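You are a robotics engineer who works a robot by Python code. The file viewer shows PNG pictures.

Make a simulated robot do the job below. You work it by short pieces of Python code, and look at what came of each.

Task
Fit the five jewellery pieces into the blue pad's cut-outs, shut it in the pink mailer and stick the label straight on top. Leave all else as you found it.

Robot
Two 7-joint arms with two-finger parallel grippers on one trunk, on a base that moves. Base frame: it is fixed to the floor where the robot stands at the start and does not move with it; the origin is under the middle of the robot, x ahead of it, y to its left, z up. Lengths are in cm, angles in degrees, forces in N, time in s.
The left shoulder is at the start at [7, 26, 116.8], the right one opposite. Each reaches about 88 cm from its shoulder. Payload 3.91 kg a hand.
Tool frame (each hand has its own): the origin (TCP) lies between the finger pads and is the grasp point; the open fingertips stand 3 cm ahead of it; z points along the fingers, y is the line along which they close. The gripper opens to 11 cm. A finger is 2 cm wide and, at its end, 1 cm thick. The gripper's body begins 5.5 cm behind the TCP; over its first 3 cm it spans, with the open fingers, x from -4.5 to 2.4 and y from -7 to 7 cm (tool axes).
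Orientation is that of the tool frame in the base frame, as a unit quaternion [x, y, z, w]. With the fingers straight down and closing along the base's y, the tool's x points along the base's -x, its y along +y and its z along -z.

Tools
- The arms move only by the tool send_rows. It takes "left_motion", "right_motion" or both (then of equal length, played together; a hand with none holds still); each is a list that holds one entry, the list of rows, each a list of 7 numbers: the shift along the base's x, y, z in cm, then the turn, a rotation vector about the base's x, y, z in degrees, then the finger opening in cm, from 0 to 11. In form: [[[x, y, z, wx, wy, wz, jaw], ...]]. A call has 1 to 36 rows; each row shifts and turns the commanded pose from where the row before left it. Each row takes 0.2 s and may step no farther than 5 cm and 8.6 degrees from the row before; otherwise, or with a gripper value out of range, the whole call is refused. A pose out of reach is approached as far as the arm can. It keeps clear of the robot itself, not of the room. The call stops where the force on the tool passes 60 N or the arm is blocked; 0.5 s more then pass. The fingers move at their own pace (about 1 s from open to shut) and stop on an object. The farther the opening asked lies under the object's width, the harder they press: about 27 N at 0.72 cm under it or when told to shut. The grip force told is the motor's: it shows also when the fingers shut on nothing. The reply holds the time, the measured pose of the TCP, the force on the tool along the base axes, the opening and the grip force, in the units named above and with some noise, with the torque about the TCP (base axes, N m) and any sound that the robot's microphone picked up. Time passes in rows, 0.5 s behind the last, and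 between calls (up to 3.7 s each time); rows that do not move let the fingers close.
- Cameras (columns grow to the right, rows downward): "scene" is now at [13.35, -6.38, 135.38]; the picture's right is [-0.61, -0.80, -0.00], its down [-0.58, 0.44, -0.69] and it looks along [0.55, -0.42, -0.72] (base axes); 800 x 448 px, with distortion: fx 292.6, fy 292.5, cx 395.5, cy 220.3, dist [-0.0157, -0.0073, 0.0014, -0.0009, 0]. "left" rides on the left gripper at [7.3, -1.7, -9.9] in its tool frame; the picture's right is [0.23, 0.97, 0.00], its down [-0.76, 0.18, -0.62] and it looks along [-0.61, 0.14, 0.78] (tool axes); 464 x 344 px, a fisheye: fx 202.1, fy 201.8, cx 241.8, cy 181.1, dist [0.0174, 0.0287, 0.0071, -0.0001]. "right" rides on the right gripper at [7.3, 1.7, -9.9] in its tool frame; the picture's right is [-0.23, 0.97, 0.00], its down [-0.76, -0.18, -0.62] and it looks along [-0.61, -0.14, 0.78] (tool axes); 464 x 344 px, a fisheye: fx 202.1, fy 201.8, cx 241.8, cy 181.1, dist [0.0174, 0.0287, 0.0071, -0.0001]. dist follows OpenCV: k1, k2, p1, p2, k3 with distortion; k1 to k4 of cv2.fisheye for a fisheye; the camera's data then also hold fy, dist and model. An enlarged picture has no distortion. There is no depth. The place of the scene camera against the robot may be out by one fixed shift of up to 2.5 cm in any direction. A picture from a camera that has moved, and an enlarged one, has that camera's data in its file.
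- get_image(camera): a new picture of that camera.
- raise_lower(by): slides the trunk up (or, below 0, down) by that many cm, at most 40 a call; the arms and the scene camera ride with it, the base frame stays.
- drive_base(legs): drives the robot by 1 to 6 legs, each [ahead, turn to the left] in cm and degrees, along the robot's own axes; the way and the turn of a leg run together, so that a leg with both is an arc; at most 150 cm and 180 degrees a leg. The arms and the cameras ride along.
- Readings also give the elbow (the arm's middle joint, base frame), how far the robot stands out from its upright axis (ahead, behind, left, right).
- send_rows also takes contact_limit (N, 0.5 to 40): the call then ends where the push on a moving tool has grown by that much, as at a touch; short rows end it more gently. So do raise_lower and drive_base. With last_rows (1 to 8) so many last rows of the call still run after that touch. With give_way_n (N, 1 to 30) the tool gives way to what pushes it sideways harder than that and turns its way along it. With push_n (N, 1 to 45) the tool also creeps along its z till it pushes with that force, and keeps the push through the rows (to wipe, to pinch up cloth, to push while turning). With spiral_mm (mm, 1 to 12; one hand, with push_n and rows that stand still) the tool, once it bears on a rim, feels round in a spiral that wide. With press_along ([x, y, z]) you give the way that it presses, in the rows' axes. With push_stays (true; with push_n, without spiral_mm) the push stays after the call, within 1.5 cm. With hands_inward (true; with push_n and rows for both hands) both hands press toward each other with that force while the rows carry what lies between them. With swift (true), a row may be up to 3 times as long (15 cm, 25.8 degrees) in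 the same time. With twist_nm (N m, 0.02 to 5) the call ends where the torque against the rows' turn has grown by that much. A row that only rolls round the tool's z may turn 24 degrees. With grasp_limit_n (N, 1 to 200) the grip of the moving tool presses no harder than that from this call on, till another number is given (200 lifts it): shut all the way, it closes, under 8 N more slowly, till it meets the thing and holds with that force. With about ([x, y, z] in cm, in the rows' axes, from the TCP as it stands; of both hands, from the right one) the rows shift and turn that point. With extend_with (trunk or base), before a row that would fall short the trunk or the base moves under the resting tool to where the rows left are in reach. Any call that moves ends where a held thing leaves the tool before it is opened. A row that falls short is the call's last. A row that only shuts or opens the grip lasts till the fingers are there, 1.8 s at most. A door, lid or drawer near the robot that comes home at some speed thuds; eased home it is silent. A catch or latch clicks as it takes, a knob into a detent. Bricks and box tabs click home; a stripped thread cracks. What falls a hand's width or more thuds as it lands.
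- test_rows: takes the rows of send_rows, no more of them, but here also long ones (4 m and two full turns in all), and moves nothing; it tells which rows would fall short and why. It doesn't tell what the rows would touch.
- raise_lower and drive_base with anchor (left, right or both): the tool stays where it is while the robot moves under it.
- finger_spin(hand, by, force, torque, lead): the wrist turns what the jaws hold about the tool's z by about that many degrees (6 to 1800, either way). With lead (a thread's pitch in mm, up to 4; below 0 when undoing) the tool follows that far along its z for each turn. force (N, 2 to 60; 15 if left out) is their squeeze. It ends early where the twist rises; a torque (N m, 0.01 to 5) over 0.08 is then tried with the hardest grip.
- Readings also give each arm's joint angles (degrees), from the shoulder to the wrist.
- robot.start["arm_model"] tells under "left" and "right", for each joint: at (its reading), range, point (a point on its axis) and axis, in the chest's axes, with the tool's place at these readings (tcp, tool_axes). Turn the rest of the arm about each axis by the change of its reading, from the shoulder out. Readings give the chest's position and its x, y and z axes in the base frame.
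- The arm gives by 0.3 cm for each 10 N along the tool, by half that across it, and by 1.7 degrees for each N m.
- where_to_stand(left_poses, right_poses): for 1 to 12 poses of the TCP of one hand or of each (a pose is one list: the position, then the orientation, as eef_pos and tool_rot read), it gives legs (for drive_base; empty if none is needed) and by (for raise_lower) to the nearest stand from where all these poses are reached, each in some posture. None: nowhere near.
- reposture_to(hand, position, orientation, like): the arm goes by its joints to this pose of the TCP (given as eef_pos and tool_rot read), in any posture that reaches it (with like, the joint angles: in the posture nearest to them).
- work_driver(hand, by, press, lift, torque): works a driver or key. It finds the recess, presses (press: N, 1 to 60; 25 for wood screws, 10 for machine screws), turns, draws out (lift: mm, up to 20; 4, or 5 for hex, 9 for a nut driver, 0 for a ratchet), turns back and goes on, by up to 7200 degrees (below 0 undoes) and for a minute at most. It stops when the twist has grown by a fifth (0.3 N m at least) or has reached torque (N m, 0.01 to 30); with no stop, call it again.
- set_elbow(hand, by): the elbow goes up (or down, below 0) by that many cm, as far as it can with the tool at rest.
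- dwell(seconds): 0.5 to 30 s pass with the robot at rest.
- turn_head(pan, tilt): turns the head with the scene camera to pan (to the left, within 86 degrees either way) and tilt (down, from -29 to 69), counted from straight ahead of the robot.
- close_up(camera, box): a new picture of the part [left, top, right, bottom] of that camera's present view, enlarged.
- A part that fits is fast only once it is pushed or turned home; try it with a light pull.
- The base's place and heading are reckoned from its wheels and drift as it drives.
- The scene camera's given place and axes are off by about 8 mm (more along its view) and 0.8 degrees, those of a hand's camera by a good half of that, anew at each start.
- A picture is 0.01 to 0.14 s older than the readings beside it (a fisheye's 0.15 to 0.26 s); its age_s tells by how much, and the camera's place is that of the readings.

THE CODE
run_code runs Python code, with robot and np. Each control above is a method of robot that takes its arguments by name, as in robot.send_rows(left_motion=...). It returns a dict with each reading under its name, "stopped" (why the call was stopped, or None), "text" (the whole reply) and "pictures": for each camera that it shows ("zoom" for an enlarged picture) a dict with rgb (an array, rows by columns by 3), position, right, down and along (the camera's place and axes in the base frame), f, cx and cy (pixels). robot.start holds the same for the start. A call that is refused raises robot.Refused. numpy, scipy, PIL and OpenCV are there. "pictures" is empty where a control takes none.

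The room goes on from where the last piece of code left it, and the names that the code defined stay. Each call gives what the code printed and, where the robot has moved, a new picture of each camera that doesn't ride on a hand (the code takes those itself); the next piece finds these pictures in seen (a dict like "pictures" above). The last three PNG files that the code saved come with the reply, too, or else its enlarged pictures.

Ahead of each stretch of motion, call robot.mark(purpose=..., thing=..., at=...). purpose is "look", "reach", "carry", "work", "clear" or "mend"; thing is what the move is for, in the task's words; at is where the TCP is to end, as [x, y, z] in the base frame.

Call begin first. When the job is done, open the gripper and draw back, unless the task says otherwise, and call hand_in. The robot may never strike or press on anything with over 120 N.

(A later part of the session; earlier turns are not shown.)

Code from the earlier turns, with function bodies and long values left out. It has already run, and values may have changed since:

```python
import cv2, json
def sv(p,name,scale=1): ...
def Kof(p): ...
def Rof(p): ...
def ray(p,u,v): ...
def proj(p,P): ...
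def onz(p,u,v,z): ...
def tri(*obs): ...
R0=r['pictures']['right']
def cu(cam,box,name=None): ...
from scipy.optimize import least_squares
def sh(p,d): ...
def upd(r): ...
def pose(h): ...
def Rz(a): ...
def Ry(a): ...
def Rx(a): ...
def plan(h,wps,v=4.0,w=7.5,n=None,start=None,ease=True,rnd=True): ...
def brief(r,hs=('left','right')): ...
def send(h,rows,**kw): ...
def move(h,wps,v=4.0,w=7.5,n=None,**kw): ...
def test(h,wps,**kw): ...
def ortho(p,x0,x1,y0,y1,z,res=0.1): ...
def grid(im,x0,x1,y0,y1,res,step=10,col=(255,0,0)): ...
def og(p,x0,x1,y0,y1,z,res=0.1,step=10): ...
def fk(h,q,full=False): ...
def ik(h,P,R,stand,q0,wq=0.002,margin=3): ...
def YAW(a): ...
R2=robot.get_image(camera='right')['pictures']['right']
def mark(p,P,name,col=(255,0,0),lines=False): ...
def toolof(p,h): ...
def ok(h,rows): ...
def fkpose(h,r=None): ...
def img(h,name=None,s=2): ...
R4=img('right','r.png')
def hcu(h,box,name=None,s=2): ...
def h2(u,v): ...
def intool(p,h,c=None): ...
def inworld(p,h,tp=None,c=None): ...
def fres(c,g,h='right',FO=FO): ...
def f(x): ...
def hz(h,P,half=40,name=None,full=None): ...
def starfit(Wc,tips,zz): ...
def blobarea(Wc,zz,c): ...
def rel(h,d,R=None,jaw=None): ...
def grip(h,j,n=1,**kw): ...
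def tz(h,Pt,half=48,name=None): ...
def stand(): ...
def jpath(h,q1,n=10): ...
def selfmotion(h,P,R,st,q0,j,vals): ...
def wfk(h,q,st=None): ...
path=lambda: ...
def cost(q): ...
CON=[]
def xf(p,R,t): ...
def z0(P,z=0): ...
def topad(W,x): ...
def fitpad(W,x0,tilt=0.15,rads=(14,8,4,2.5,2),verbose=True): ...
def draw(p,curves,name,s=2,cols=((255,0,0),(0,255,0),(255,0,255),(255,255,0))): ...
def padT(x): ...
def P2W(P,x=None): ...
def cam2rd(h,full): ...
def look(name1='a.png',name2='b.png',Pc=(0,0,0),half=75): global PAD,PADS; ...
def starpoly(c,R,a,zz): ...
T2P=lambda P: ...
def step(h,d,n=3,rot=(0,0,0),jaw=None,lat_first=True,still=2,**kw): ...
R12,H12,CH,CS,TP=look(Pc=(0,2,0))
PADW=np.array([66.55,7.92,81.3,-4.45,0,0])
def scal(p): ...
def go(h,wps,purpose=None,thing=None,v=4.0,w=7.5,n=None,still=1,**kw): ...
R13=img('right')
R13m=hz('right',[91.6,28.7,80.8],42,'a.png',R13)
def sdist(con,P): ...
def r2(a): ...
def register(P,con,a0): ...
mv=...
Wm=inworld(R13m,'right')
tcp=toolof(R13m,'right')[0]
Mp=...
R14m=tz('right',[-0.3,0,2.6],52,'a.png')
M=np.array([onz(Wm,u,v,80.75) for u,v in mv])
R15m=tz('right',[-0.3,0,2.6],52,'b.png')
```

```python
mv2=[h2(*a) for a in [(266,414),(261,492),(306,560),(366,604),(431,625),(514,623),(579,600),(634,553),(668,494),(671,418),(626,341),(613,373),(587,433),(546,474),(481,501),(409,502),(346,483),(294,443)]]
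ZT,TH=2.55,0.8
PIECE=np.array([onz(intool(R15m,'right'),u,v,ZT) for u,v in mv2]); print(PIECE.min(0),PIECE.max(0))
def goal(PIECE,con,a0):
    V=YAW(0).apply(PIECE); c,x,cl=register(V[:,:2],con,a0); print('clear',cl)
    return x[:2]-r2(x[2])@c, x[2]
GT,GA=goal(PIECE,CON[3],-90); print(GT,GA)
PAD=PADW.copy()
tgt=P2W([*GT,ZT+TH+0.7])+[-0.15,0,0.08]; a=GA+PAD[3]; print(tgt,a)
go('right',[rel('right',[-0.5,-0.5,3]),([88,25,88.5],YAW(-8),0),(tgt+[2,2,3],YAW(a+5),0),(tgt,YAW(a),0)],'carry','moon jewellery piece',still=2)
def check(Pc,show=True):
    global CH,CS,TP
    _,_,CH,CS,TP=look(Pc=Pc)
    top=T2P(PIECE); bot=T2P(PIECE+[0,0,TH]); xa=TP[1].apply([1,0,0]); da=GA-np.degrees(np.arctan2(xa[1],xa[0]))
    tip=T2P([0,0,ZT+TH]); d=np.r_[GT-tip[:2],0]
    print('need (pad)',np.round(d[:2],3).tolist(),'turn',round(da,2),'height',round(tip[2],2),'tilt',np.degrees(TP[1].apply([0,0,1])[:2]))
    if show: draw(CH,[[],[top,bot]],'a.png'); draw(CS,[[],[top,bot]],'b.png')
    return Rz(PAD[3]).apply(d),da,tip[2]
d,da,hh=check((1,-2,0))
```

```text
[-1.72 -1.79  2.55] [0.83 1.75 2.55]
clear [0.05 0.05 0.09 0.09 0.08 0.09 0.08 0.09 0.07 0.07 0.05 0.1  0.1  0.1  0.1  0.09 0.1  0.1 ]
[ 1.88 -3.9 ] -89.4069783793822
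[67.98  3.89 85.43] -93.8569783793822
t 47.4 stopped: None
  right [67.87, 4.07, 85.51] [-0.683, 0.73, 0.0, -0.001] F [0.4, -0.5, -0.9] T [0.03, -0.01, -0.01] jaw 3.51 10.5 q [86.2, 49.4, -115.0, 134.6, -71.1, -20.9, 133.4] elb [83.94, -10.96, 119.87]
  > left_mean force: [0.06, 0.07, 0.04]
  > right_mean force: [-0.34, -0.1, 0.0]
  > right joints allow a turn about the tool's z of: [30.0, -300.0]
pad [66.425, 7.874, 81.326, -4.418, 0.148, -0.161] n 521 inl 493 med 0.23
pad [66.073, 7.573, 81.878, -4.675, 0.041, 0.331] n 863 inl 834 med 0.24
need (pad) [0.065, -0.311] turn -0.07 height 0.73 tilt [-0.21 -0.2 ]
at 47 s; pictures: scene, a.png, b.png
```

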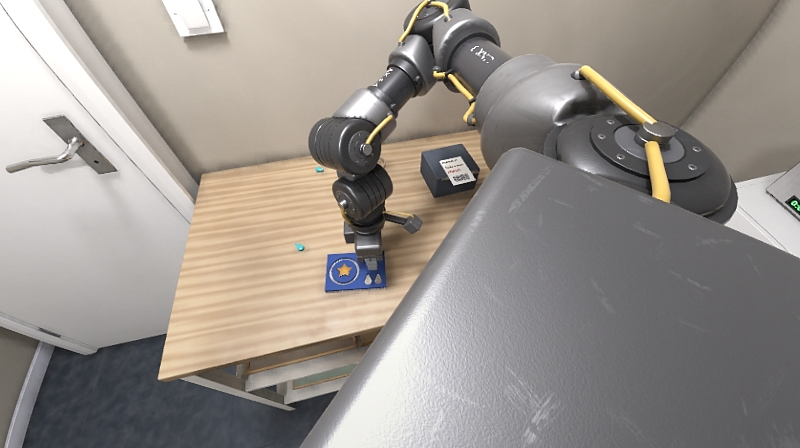

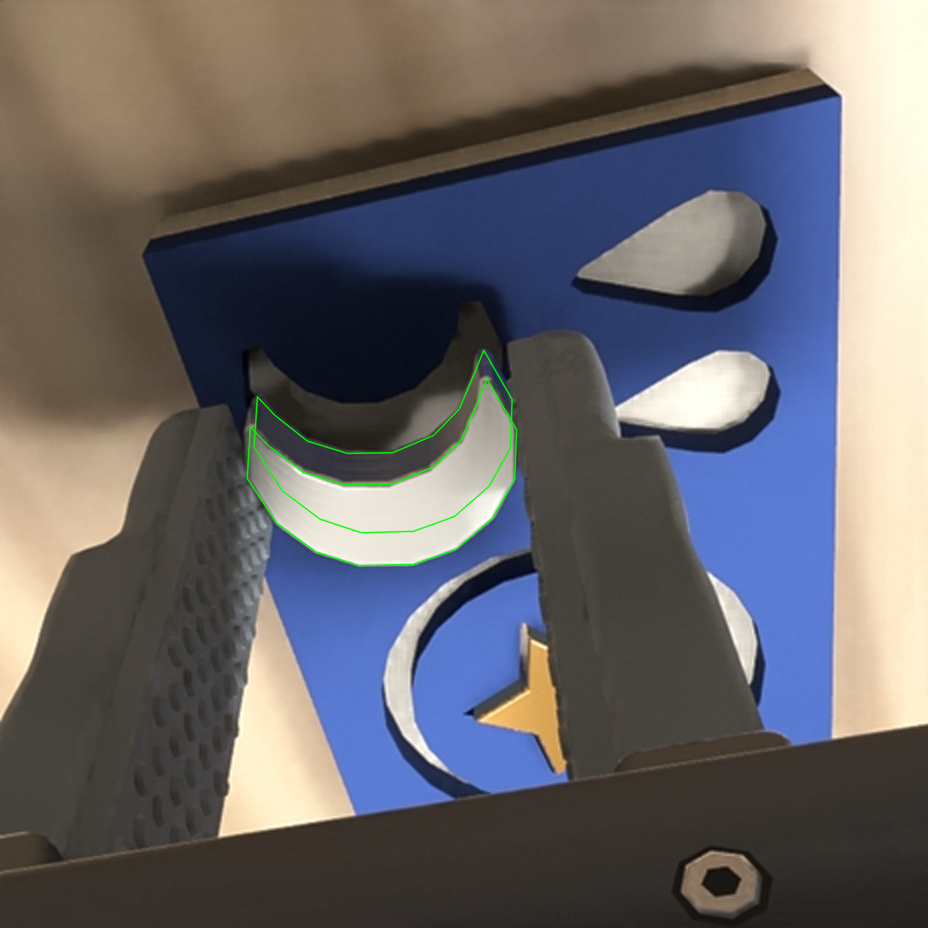

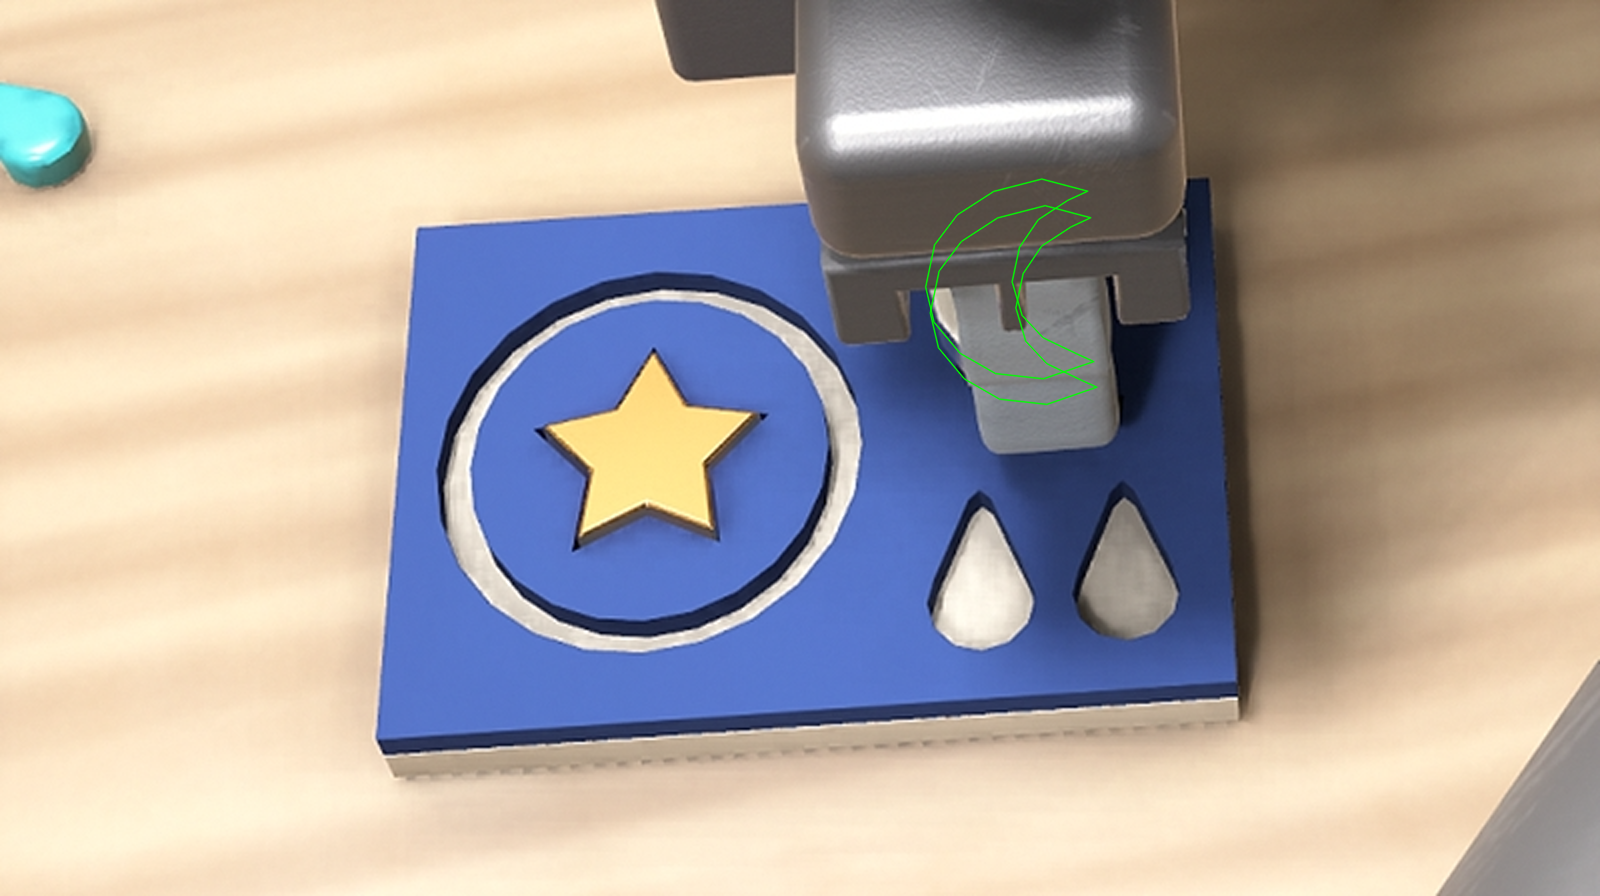

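```python
robot.mark(purpose='carry',thing='moon jewellery piece',at=[67.9,3.8,84.4])
step('right',d+[0,0,-(hh-0.12)],2,rot=(0,0,da))
d,da,hh=check((1,-2,0))
```

```text
t 48.3 stopped: None
  right [67.81, 3.76, 84.86] [-0.68, 0.733, -0.001, -0.001] F [0.6, 0.8, 0.0] T [-0.01, -0.01, 0.03] jaw 3.51 10.4 q [85.1, 49.9, -115.3, 134.3, -70.6, -22.0, 132.8] elb [83.4, -11.31, 119.48]
  > left_mean force: [0.18, 0.06, -0.46]
  > right_mean force: [-0.06, 0.42, -0.13]
  > right joints allow a turn about the tool's z of: [40.0, -300.0]
pad [66.414, 7.81, 81.262, -4.547, 0.1, -0.203] n 454 inl 429 med 0.24
pad [66.075, 7.589, 81.873, -4.657, 0.062, 0.288] n 868 inl 840 med 0.25
need (pad) [-0.033, 0.122] turn 0.38 height 0.13 tilt [-0.16 -0.21]
at 48 s; pictures: scene, a.png, b.png
```

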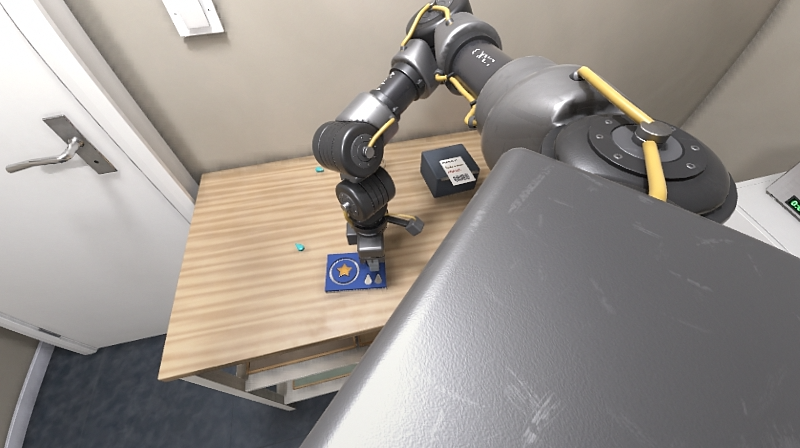

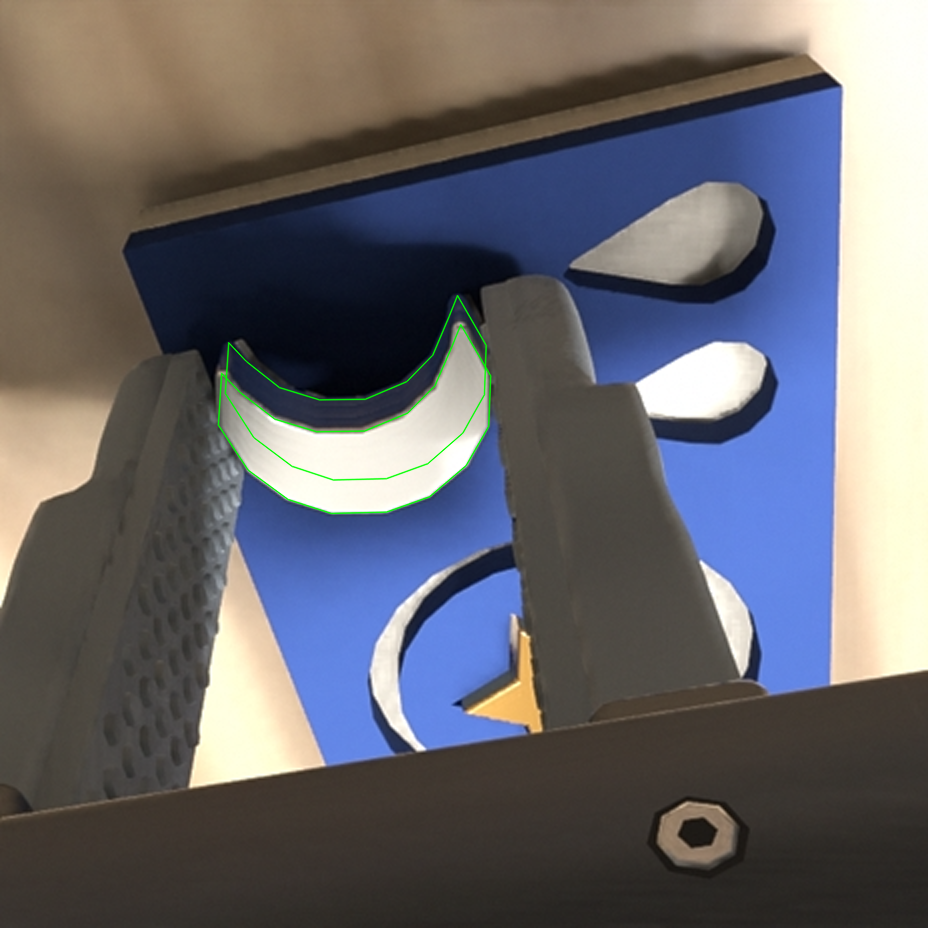

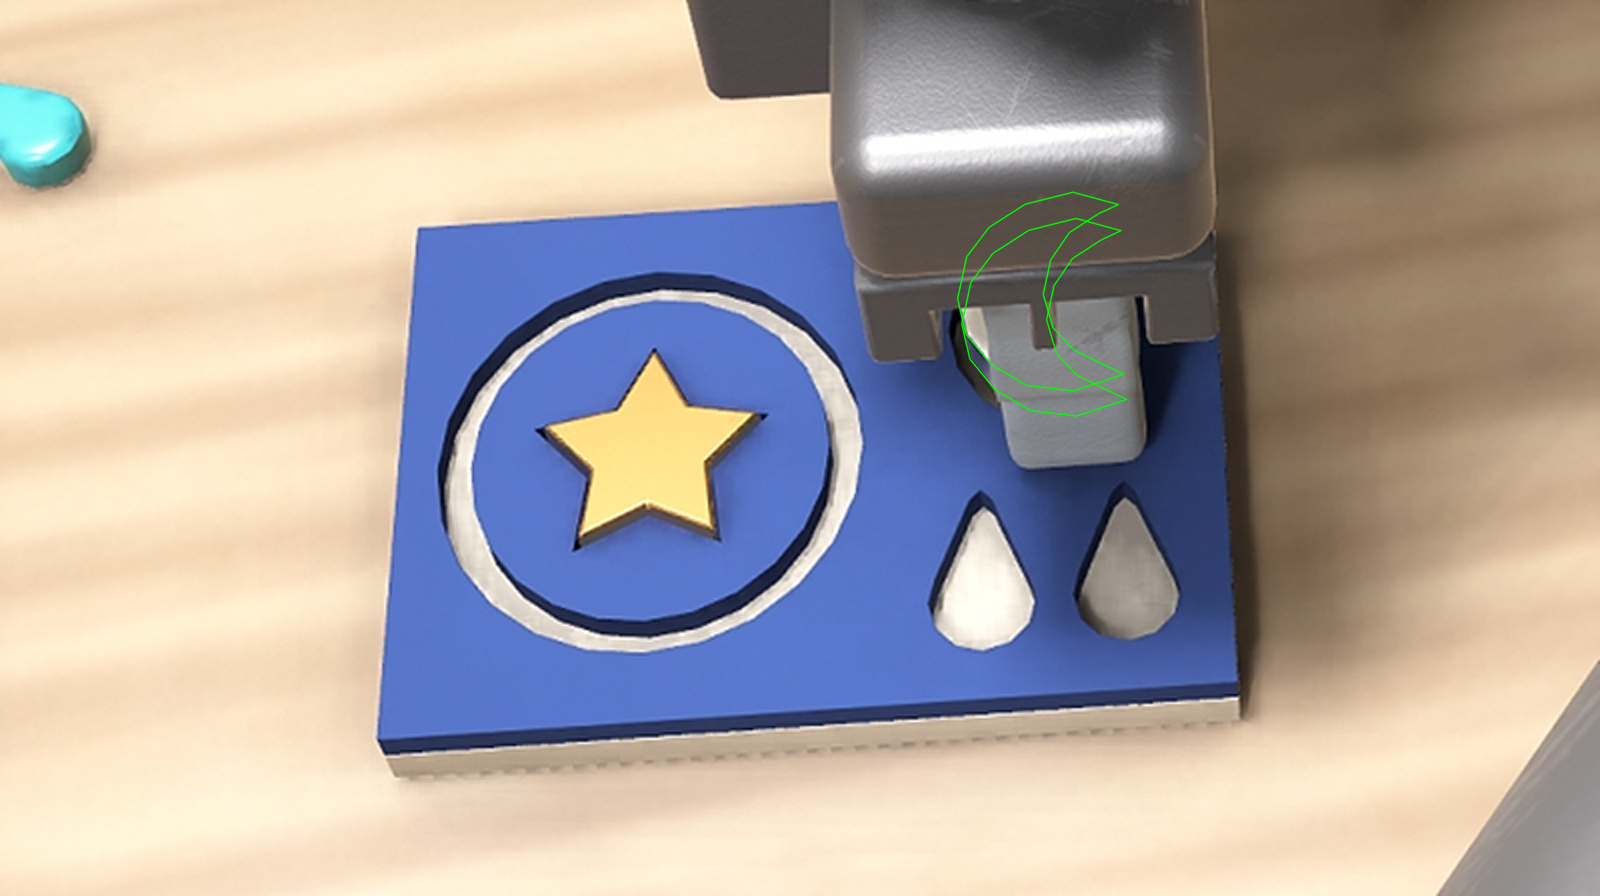

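```python
step('right',d+[0,0,-0.06],1,rot=(0,0,da),still=1)
d,da,hh=check((1,-2,0),False)
if np.linalg.norm(d)<0.07:
    step('right',d+[0,0,-(hh+0.42)],4,still=0,contact_limit=3)
    d,da,hh=check((1,-2,0))
```

```text
t 48.8 stopped: None
  right [67.84, 3.82, 84.83] [-0.684, 0.73, 0.0, -0.002] F [0.1, 0.1, -1.2] T [0.02, 0.0, 0.0] jaw 3.51 10.5 q [85.1, 49.8, -115.2, 134.1, -70.6, -21.9, 132.3] elb [83.88, -11.31, 119.37]
  > right joints allow a turn about the tool's z of: [40.0, -300.0]
pad [66.414, 7.897, 81.27, -4.231, 0.047, -0.165] n 450 inl 426 med 0.24
pad [66.07, 7.582, 81.879, -4.674, 0.025, 0.312] n 871 inl 839 med 0.23
need (pad) [-0.012, 0.049] turn 0.04 height 0.1 tilt [-0.15 -0.31]
t 49.9 stopped: None
  right [67.91, 3.79, 84.46] [-0.684, 0.73, 0.0, -0.002] F [0.2, -0.5, 1.6] T [0.01, -0.03, 0.02] jaw 3.51 10.2 q [84.4, 49.7, -115.2, 133.4, -70.2, -22.4, 131.6] elb [83.98, -11.17, 118.92]
  > right joints allow a turn about the tool's z of: [40.0, -300.0]
pad [66.52, 7.755, 81.281, -4.33, 0.109, -0.17] n 437 inl 414 med 0.24
pad [66.087, 7.571, 81.866, -4.63, 0.043, 0.293] n 866 inl 834 med 0.23
need (pad) [-0.042, -0.023] turn -0.05 height -0.31 tilt [-0.19 -0.26]
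at 50 s; pictures: scene, a.png, b.png
```

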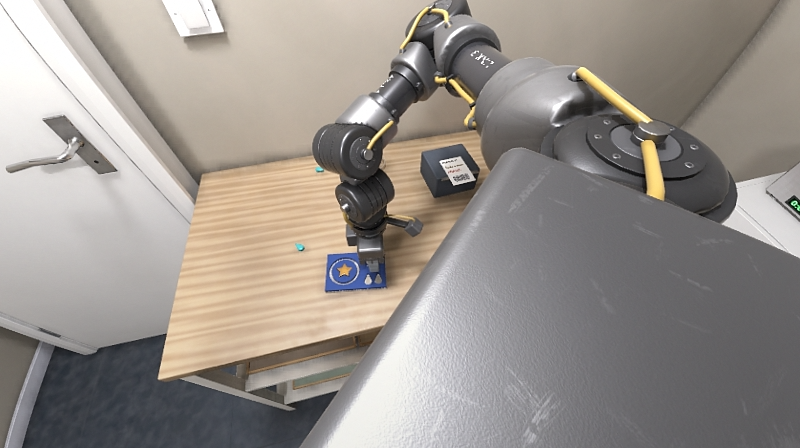

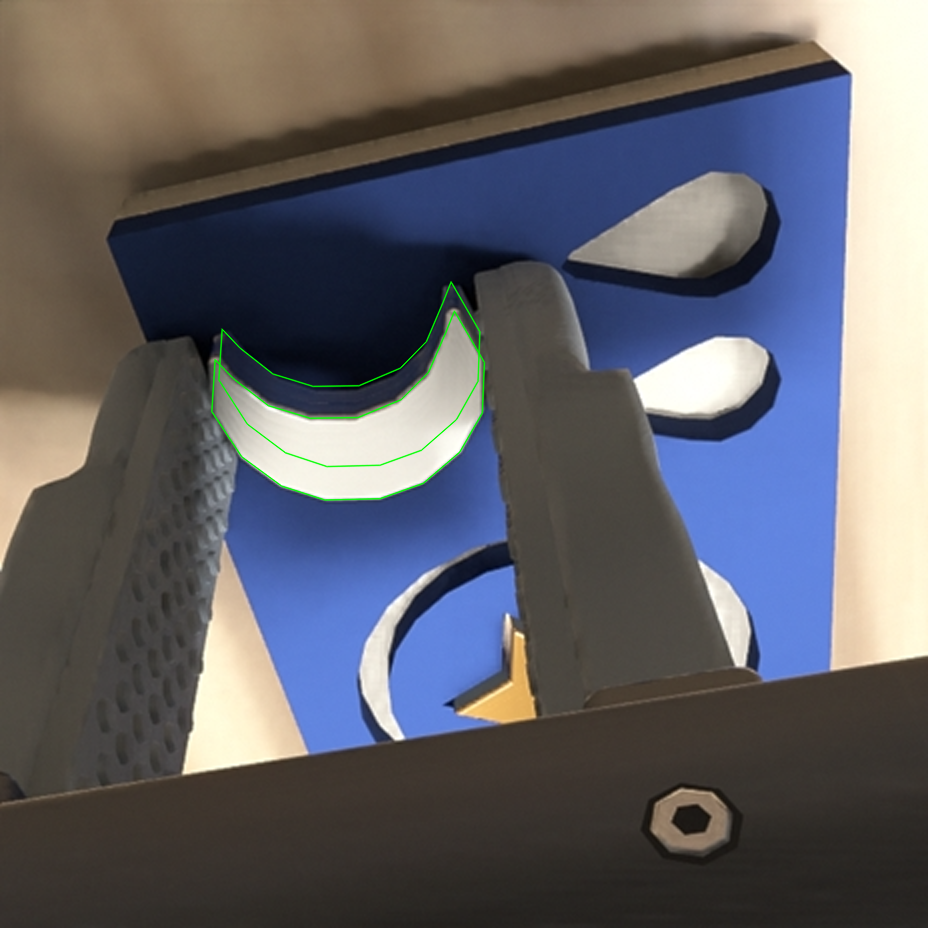

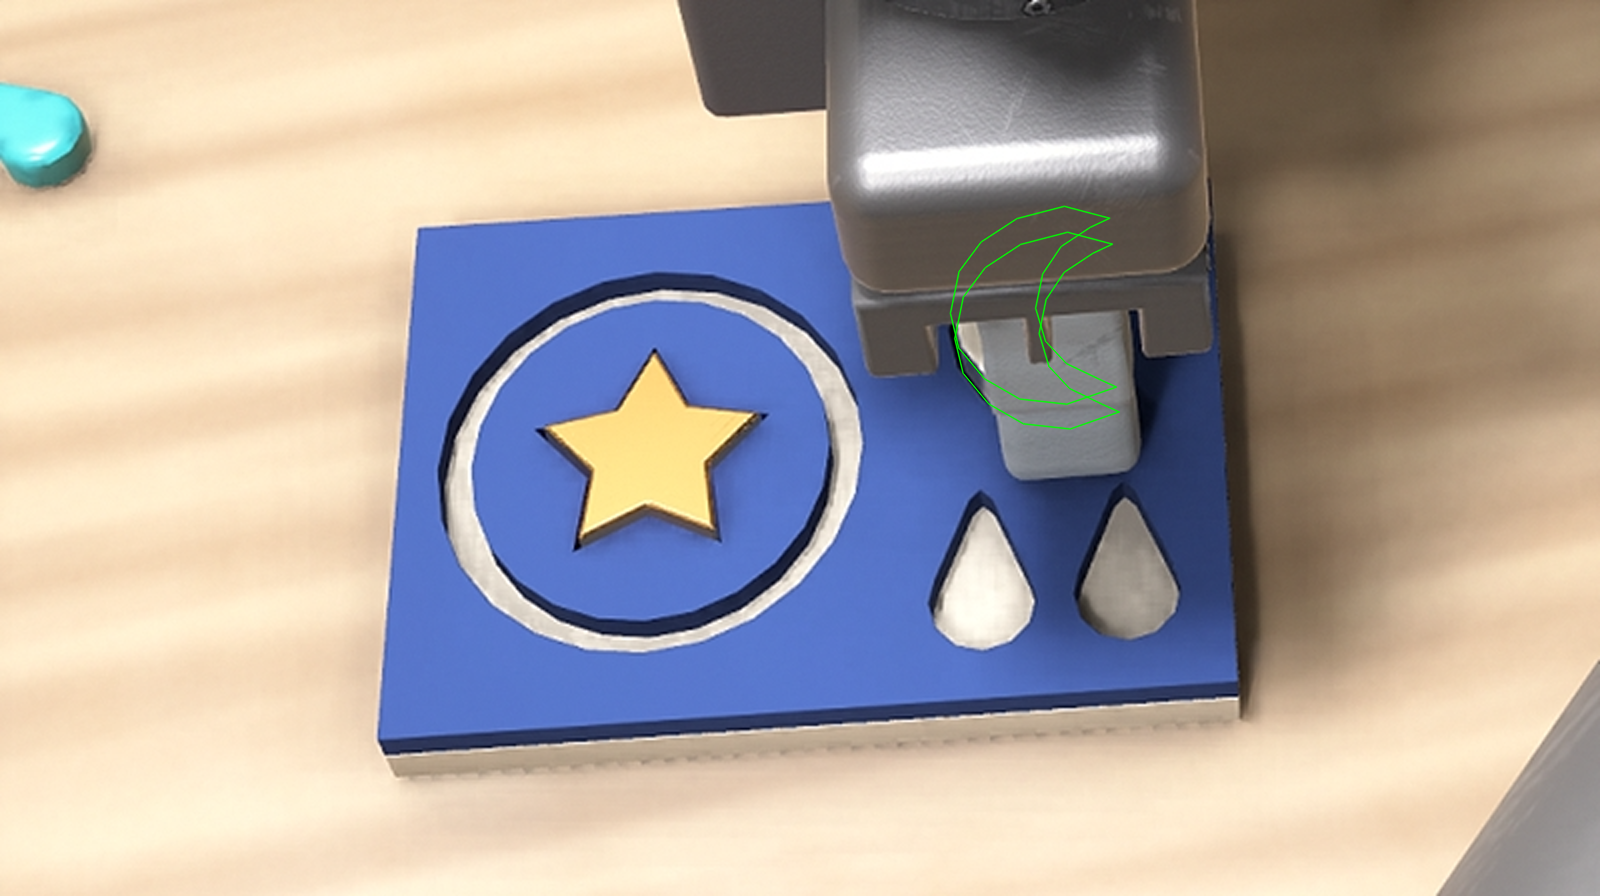

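```python
robot.mark(purpose='clear',thing='moon jewellery piece',at=[67.9,3.8,84.5])
send('right',[[0,0,0.06,0,0,0,4.1]])
go('right',[rel('right',[0,0,2.2]),([72,5.5,89],YAW(-98),3.8),([96.5,15,88.5],YAW(-118),3),([99.9,16.3,85.8],YAW(-120),3)],'reach','far drop jewellery piece')
R16=img('right','r.png'); R16d=hz('right',[100.4,16.2,80.7],40,'a.png',R16)
Z9p=cu('scene',[310,238,400,302],'b.png')
```

```text
t 50.5 stopped: None
  right [67.88, 3.74, 84.37] [-0.684, 0.73, 0.0, -0.001] F [0.4, -0.5, 4.0] T [0.01, 0.03, 0.02] jaw 4.15 0.3 q [84.3, 49.8, -115.3, 133.6, -70.3, -22.6, 131.7] elb [83.98, -11.17, 118.92]
  > right joints allow a turn about the tool's z of: [40.0, -300.0]
t 53.6 stopped: None
  right [99.89, 16.36, 85.92] [-0.501, 0.866, 0.0, -0.001] F [1.2, 0.0, -0.9] T [0.03, 0.05, 0.01] jaw 3.12 0.1 q [85.7, 26.6, -121.0, 31.8, -67.8, 25.2, 88.6] elb [80.51, 3.33, 118.43]
  > right joints allow a turn about the tool's z of: [100.0, -280.0]
at 54 s; pictures: scene, r.png, a.png, b.png
```

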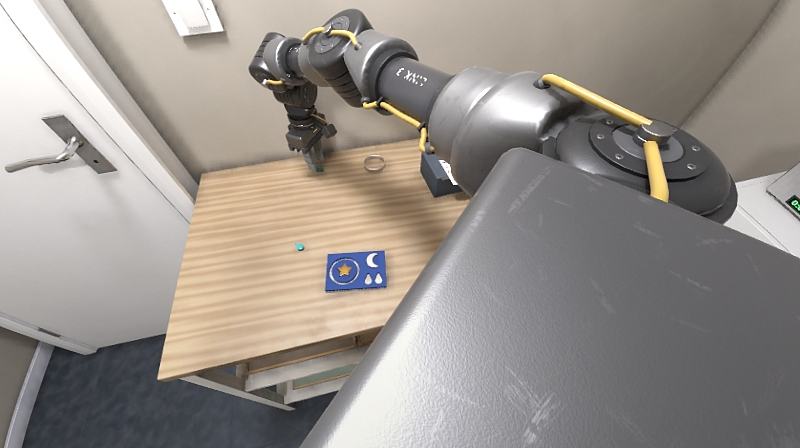

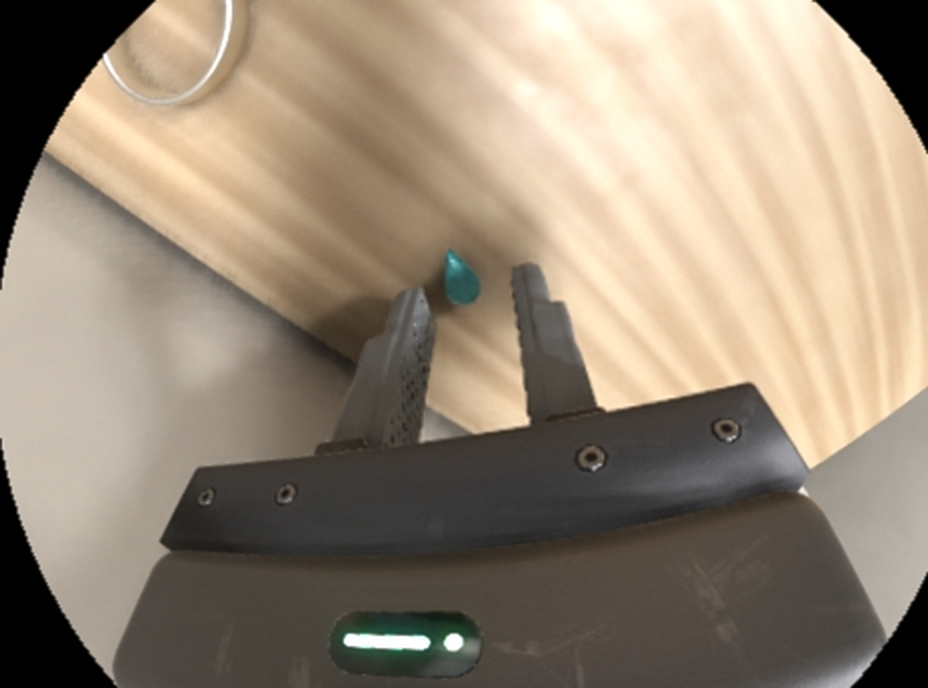

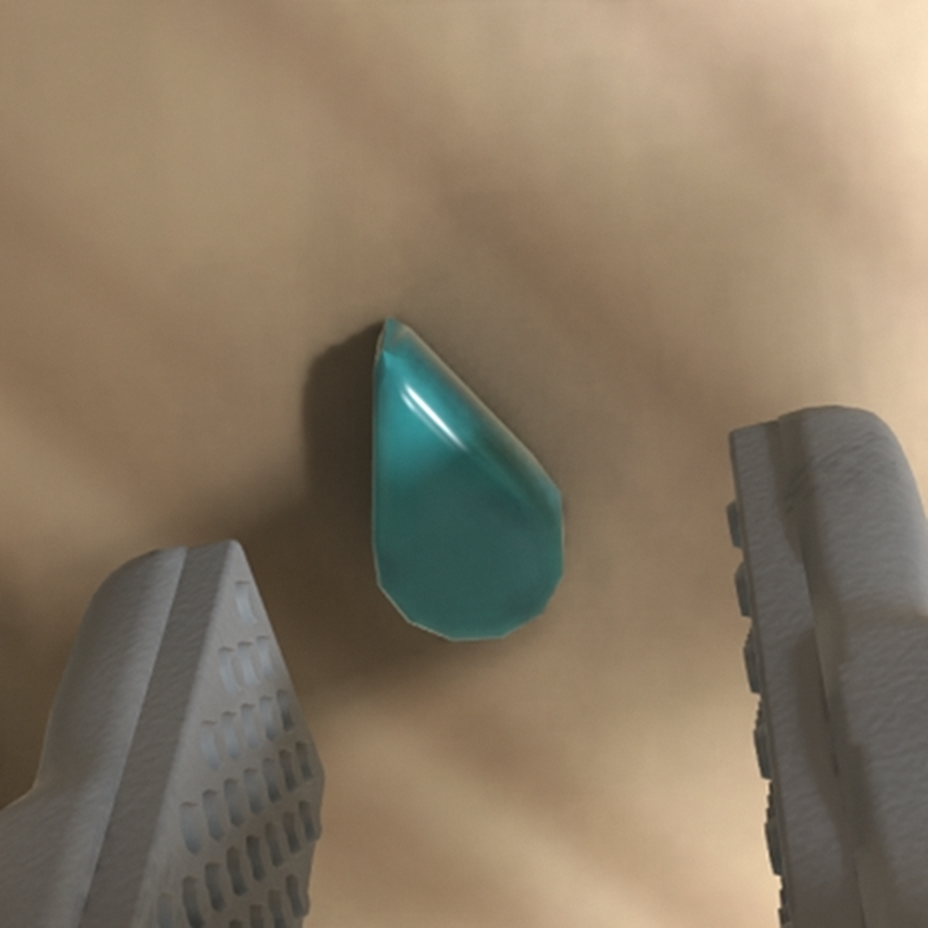

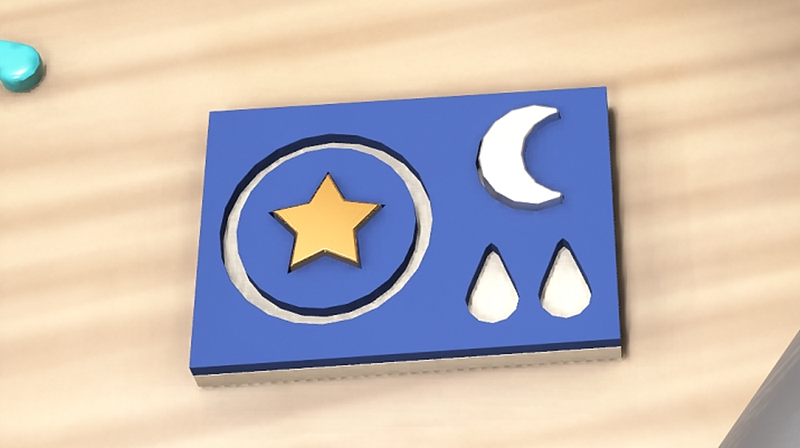

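```python
from scipy.spatial import ConvexHull
def droppoly(r=0.70,L=1.68):
    an=np.radians(np.linspace(65,295,10)); return np.vstack([[L,0],np.stack([r*np.cos(an),r*np.sin(an)],1)])
def tealcon(p,near=None):
    im=cv2.GaussianBlur(cv2.resize(p['rgb'],None,fx=4,fy=4,interpolation=cv2.INTER_CUBIC),(0,0),2).astype(int)
    m=((im[...,1]-im[...,0])>4)&((im[...,1]-im[...,2])>-12)&((im[...,1]-im[...,0])>0.12*im[...,1])
    m=cv2.morphologyEx(m.astype(np.uint8),cv2.MORPH_OPEN,np.ones((5,5)))
    cs,_=cv2.findContours(m,cv2.RETR_EXTERNAL,cv2.CHAIN_APPROX_NONE); cs=[c for c in cs if cv2.contourArea(c)>3000]
    c=max(cs,key=cv2.contourArea) if near is None else min(cs,key=lambda c:np.linalg.norm(c[:,0].mean(0)/4-near))
    return (c[::12,0].astype(float)+.5)/4-.5
def prism(x,y,a,zs,r=0.70,L=1.68):
    P=droppoly(r,L)@r2(a).T+[x,y]; return [z0(P,z_) for z_ in zs]
def sil(W,PP,pts):
    eq=ConvexHull(proj(W,np.vstack(PP))).equations; return (pts@eq[:,:2].T+eq[:,2]).max(1)
Wd=inworld(R16d,'right'); pts=np.array([h2(*a) for a in [(389,318),(399,321),(377,352),(373,380),(372,450),(372,535),(378,583),(408,621),(452,640),(502,638),(542,613),(564,574),(565,530),(562,495),(540,462),(470,391),(430,351)]])
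print(toolof(R16d,'right')[0],fkpose('right')[0])
for zb_ in (79.8,79.95):
    f=lambda x: np.r_[sil(Wd,prism(x[0],x[1],x[2],(zb_,zb_+x[3]),x[4],x[5]),pts),(x[3]-0.7)/0.3]
    s=least_squares(f,[100.7,16.6,-120,0.7,0.7,1.68],loss='soft_l1'); print(s.x,f(s.x))
draw(Wd,[prism(*s.x[:3],(zb_,zb_+s.x[3]),*s.x[4:])],'a.png')
Wf=inworld(R16,'right'); print('table edge',onz(Wf,150,167,79.9),onz(Wf,50,95,79.9))
Zd=cu('scene',[265,222,335,272],'b.png'); Zg=cu('scene',[280,140,350,190],'c.png')
```

```text
[100.09  16.36  85.69] [99.92 16.56 85.85]
[ 100.94   16.65 -113.9     0.64    0.75    1.88] [-2.    0.43 -1.01  0.73  0.58 -0.22 -0.01 -0.4  -0.09  0.44 -0.06  0.17 -0.4   0.19 -0.32  0.26  0.56 -0.2 ]
[ 100.88   16.59 -113.9     0.63    0.75    1.86] [-2.    0.43 -1.01  0.73  0.58 -0.22 -0.01 -0.4  -0.09  0.44 -0.06  0.17 -0.4   0.19 -0.32  0.26  0.56 -0.22]
table edge [108.68  12.81  79.9 ] [109.43   0.04  79.9 ]
at 54 s; pictures: a.png, b.png, c.png
```

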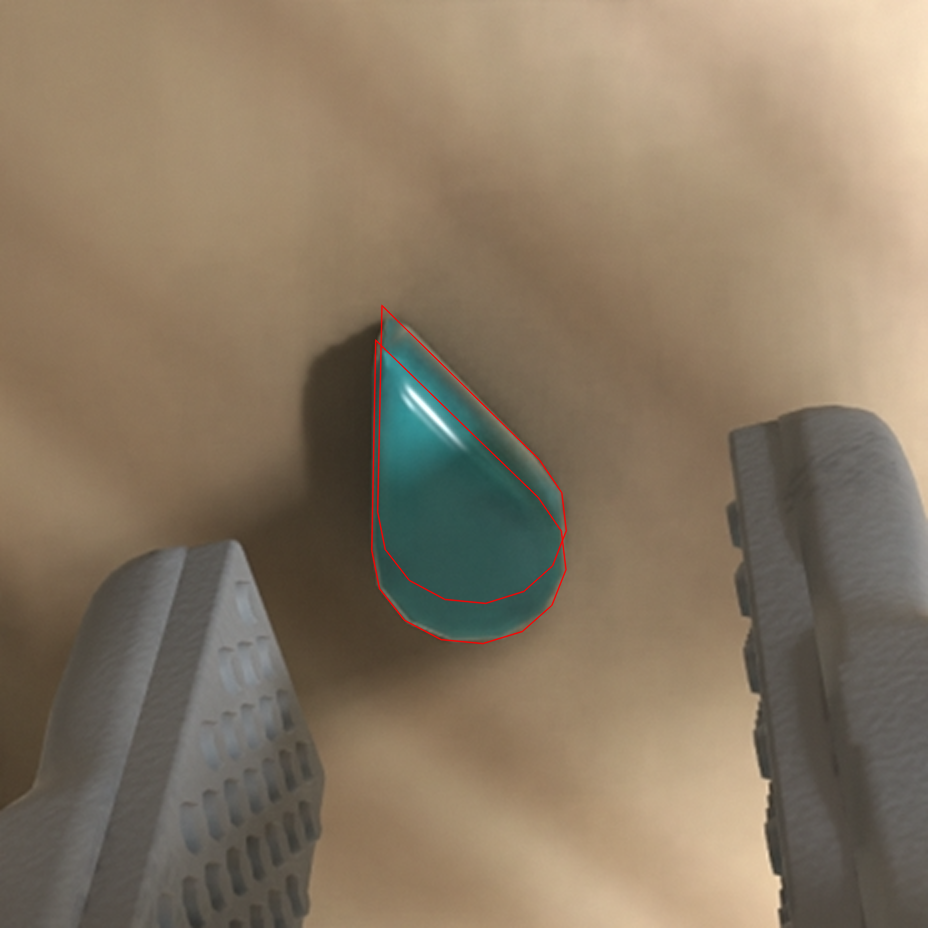

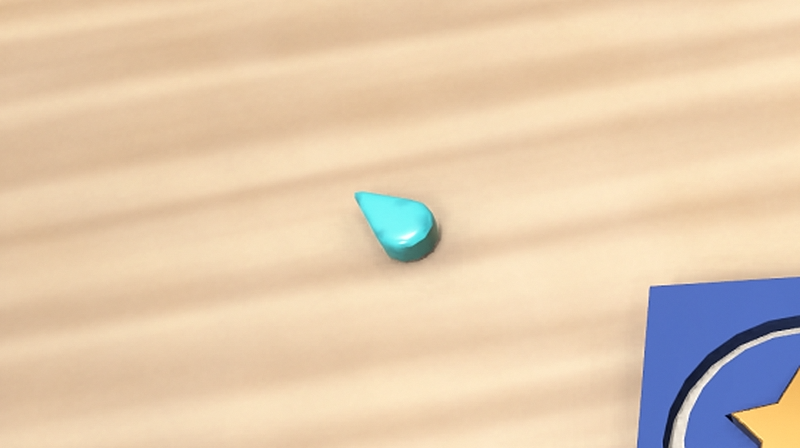

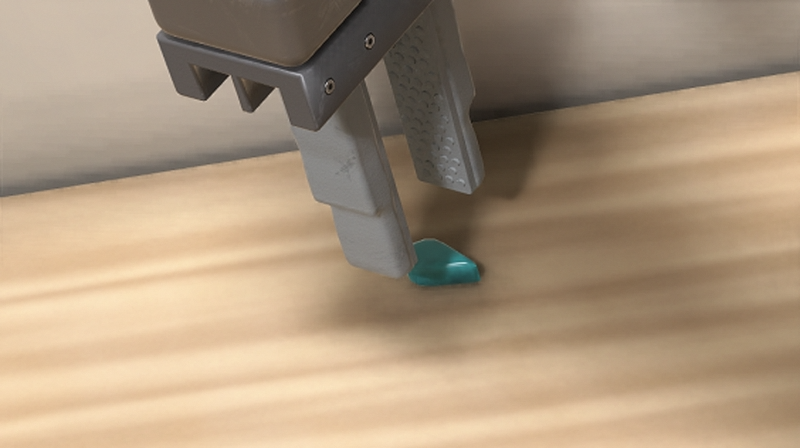

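```python
robot.mark(purpose='reach',thing='far drop jewellery piece',at=[100.6,16.4,83.3])
r=step('right',[0.72,0.05,-2.52],4,rot=(0,0,6),jaw=2.4,still=0,contact_limit=6)
if r['stopped'] is None:
    R17d=tz('right',[0.2,0,2.9],40,'a.png')
    grip('right',0,grasp_limit_n=10)
    R18d=tz('right',[0.2,0,2.9],40,'b.png')
```

```text
t 55.2 stopped: None
  right [100.59, 16.56, 83.35] [-0.544, 0.839, 0.0, -0.002] F [-0.1, -0.3, -0.5] T [-0.02, -0.01, 0.0] jaw 2.41 0.0 q [82.4, 21.9, -133.2, 23.8, -60.0, 37.3, 86.4] elb [78.87, 5.23, 115.92]
  > right joints allow a turn about the tool's z of: [90.0, -270.0]
t 56.7 stopped: None
  right [100.59, 16.59, 83.36] [-0.542, 0.84, 0.001, -0.002] F [-0.9, 0.0, 0.7] T [0.0, 0.02, 0.01] jaw 1.4 8.0 q [82.3, 21.7, -133.8, 23.4, -59.8, 38.0, 86.6] elb [78.59, 5.38, 115.88]
  > left_mean force: [-0.2, -0.17, -0.05]
  > right_mean force: [0.01, 0.03, 0.34]
  > right joints allow a turn about the tool's z of: [90.0, -270.0]
at 57 s; pictures: scene, a.png, b.png
```

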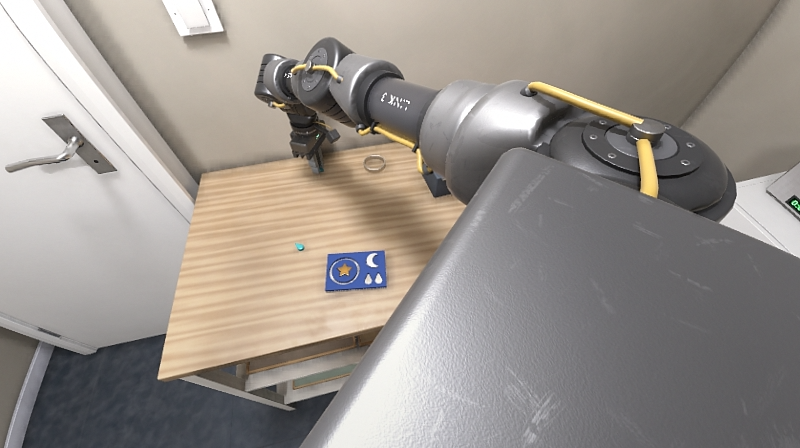

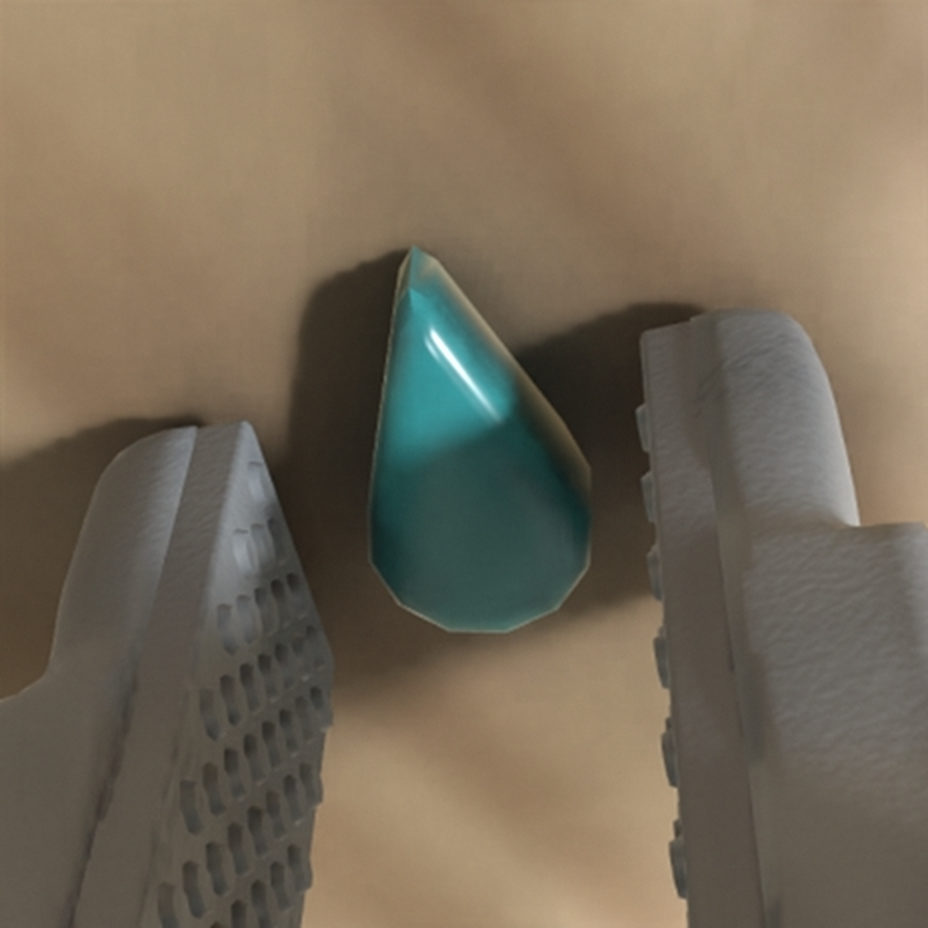

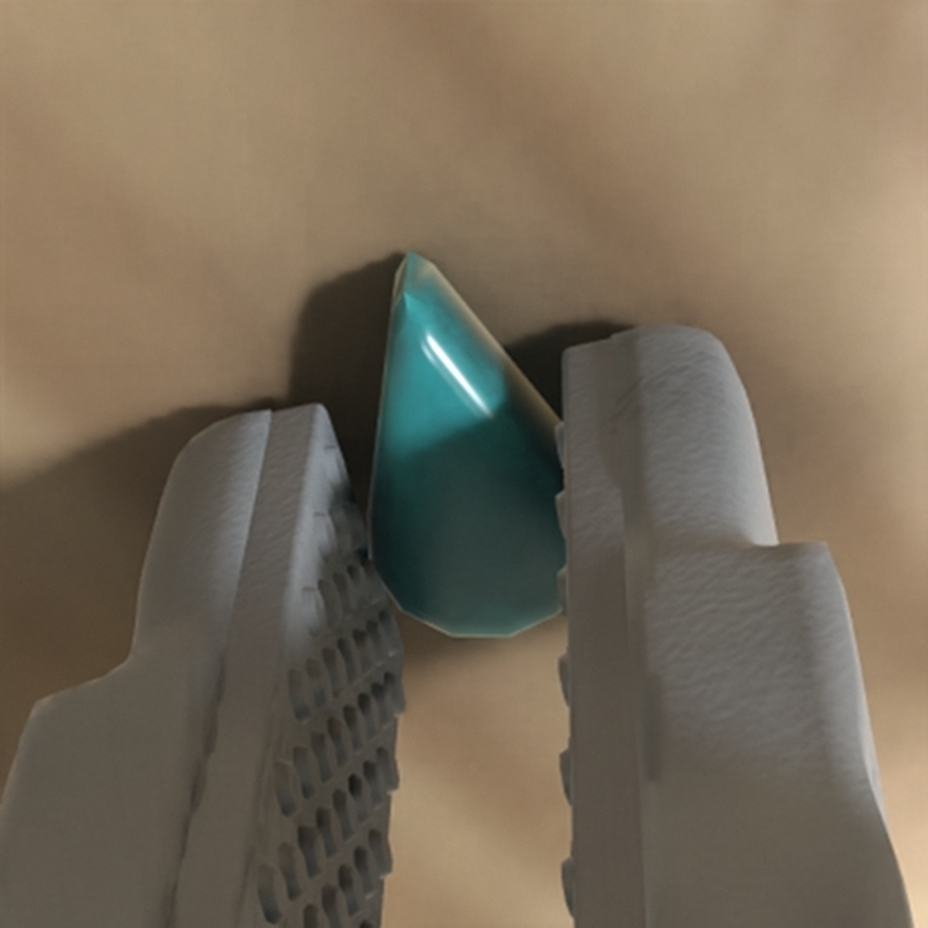

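```python
def dropfit(p,pp,zb_,x0=(-0.25,0,0),free=False):
    Wt=intool(p,'right'); pts=np.array([h2(*a) for a in pp])
    f=lambda x: np.r_[sil(Wt,prism(x[0],x[1],x[2],(zb_,zb_-x[3]),x[4],x[5]),pts),(x[3]-0.66)/0.02,(x[4]-0.735)/(0.1 if free else .005),(x[5]-1.86)/(0.1 if free else .01)]
    s=least_squares(f,[*x0,0.66,0.73,1.86],loss='soft_l1'); print(np.round(s.x,3).tolist(),f(s.x)); return s.x
dropfit(R17d,[(400,266),(394,292),(381,400),(368,515),(370,556),(400,605),(448,631),(508,632),(559,609),(590,567),(591,470),(437,260),(510,360)],3.35,free=True)
xd=dropfit(R18d,[(398,272),(393,296),(380,405),(368,520),(371,560),(402,612),(451,636),(512,636),(558,612),(432,264),(500,350),(555,420)],3.35)
ZT,TH=2.69,0.66
PIECE=prism(*xd[:3],(ZT,),0.72,1.75)[0]; PIECE=np.vstack([PIECE[:1],(PIECE[0]+PIECE[1])/2,PIECE[1:],(PIECE[0]+PIECE[-1])/2])
GT,GA=goal(PIECE,CON[6],0); print(GT,GA)
PAD=PADW.copy()
tgt=P2W([*GT,ZT+TH+0.7])+[-0.15,-0.05,0.08]; a=GA+PAD[3]; print(tgt,a)
go('right',[rel('right',[-1,-0.3,3]),([96,15,88],YAW(-104),0),(tgt+[4,1.5,2],YAW(a-8),0),(tgt,YAW(a),0)],'carry','far drop jewellery piece',still=2)
d,da,hh=check((0,-2.5,0))
```

```text
[-0.053, -0.002, -0.185, 0.657, 0.741, 1.939] [-0.61  0.75  0.49 -0.06 -0.02 -0.47  0.06 -0.17  0.14  0.32  0.23  0.54 -1.96 -0.17  0.06  0.79]
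[-0.073, -0.015, -0.909, 0.674, 0.735, 1.867] [ 0.14  1.12  0.75 -0.33 -0.66  0.03  0.3   0.53  0.03  2.18  0.55 -0.91  0.69  0.09  0.66]
clear [0.05 0.1  0.06 0.07 0.08 0.08 0.07 0.06 0.07 0.07 0.08 0.07 0.1 ]
[-2.66 -4.73] -0.769155664162219
[63.38  3.36 85.43] -5.219155664162219
t 61.0 stopped: None
  right [63.38, 3.13, 85.33] [0.999, -0.041, 0.0, -0.002] F [-0.2, 0.6, -0.4] T [-0.01, -0.03, -0.02] jaw 1.39 7.9 q [87.7, 42.1, -122.1, 142.0, -68.9, -27.2, 57.2] elb [83.43, -6.39, 120.09]
  > left_mean force: [0.02, -0.43, -0.08]
  > right_mean force: [0.08, -0.01, -0.15]
  > right joints allow a turn about the tool's z of: [110.0, -230.0]
pad [66.547, 7.864, 81.356, -4.405, 0.037, -0.027] n 707 inl 617 med 0.25
pad [66.111, 7.537, 81.812, -4.653, 0.168, 0.238] n 619 inl 600 med 0.24
need (pad) [-0.103, 0.132] turn -0.55 height 0.44 tilt [-0.17  0.17]
at 61 s; pictures: scene, a.png, b.png
```

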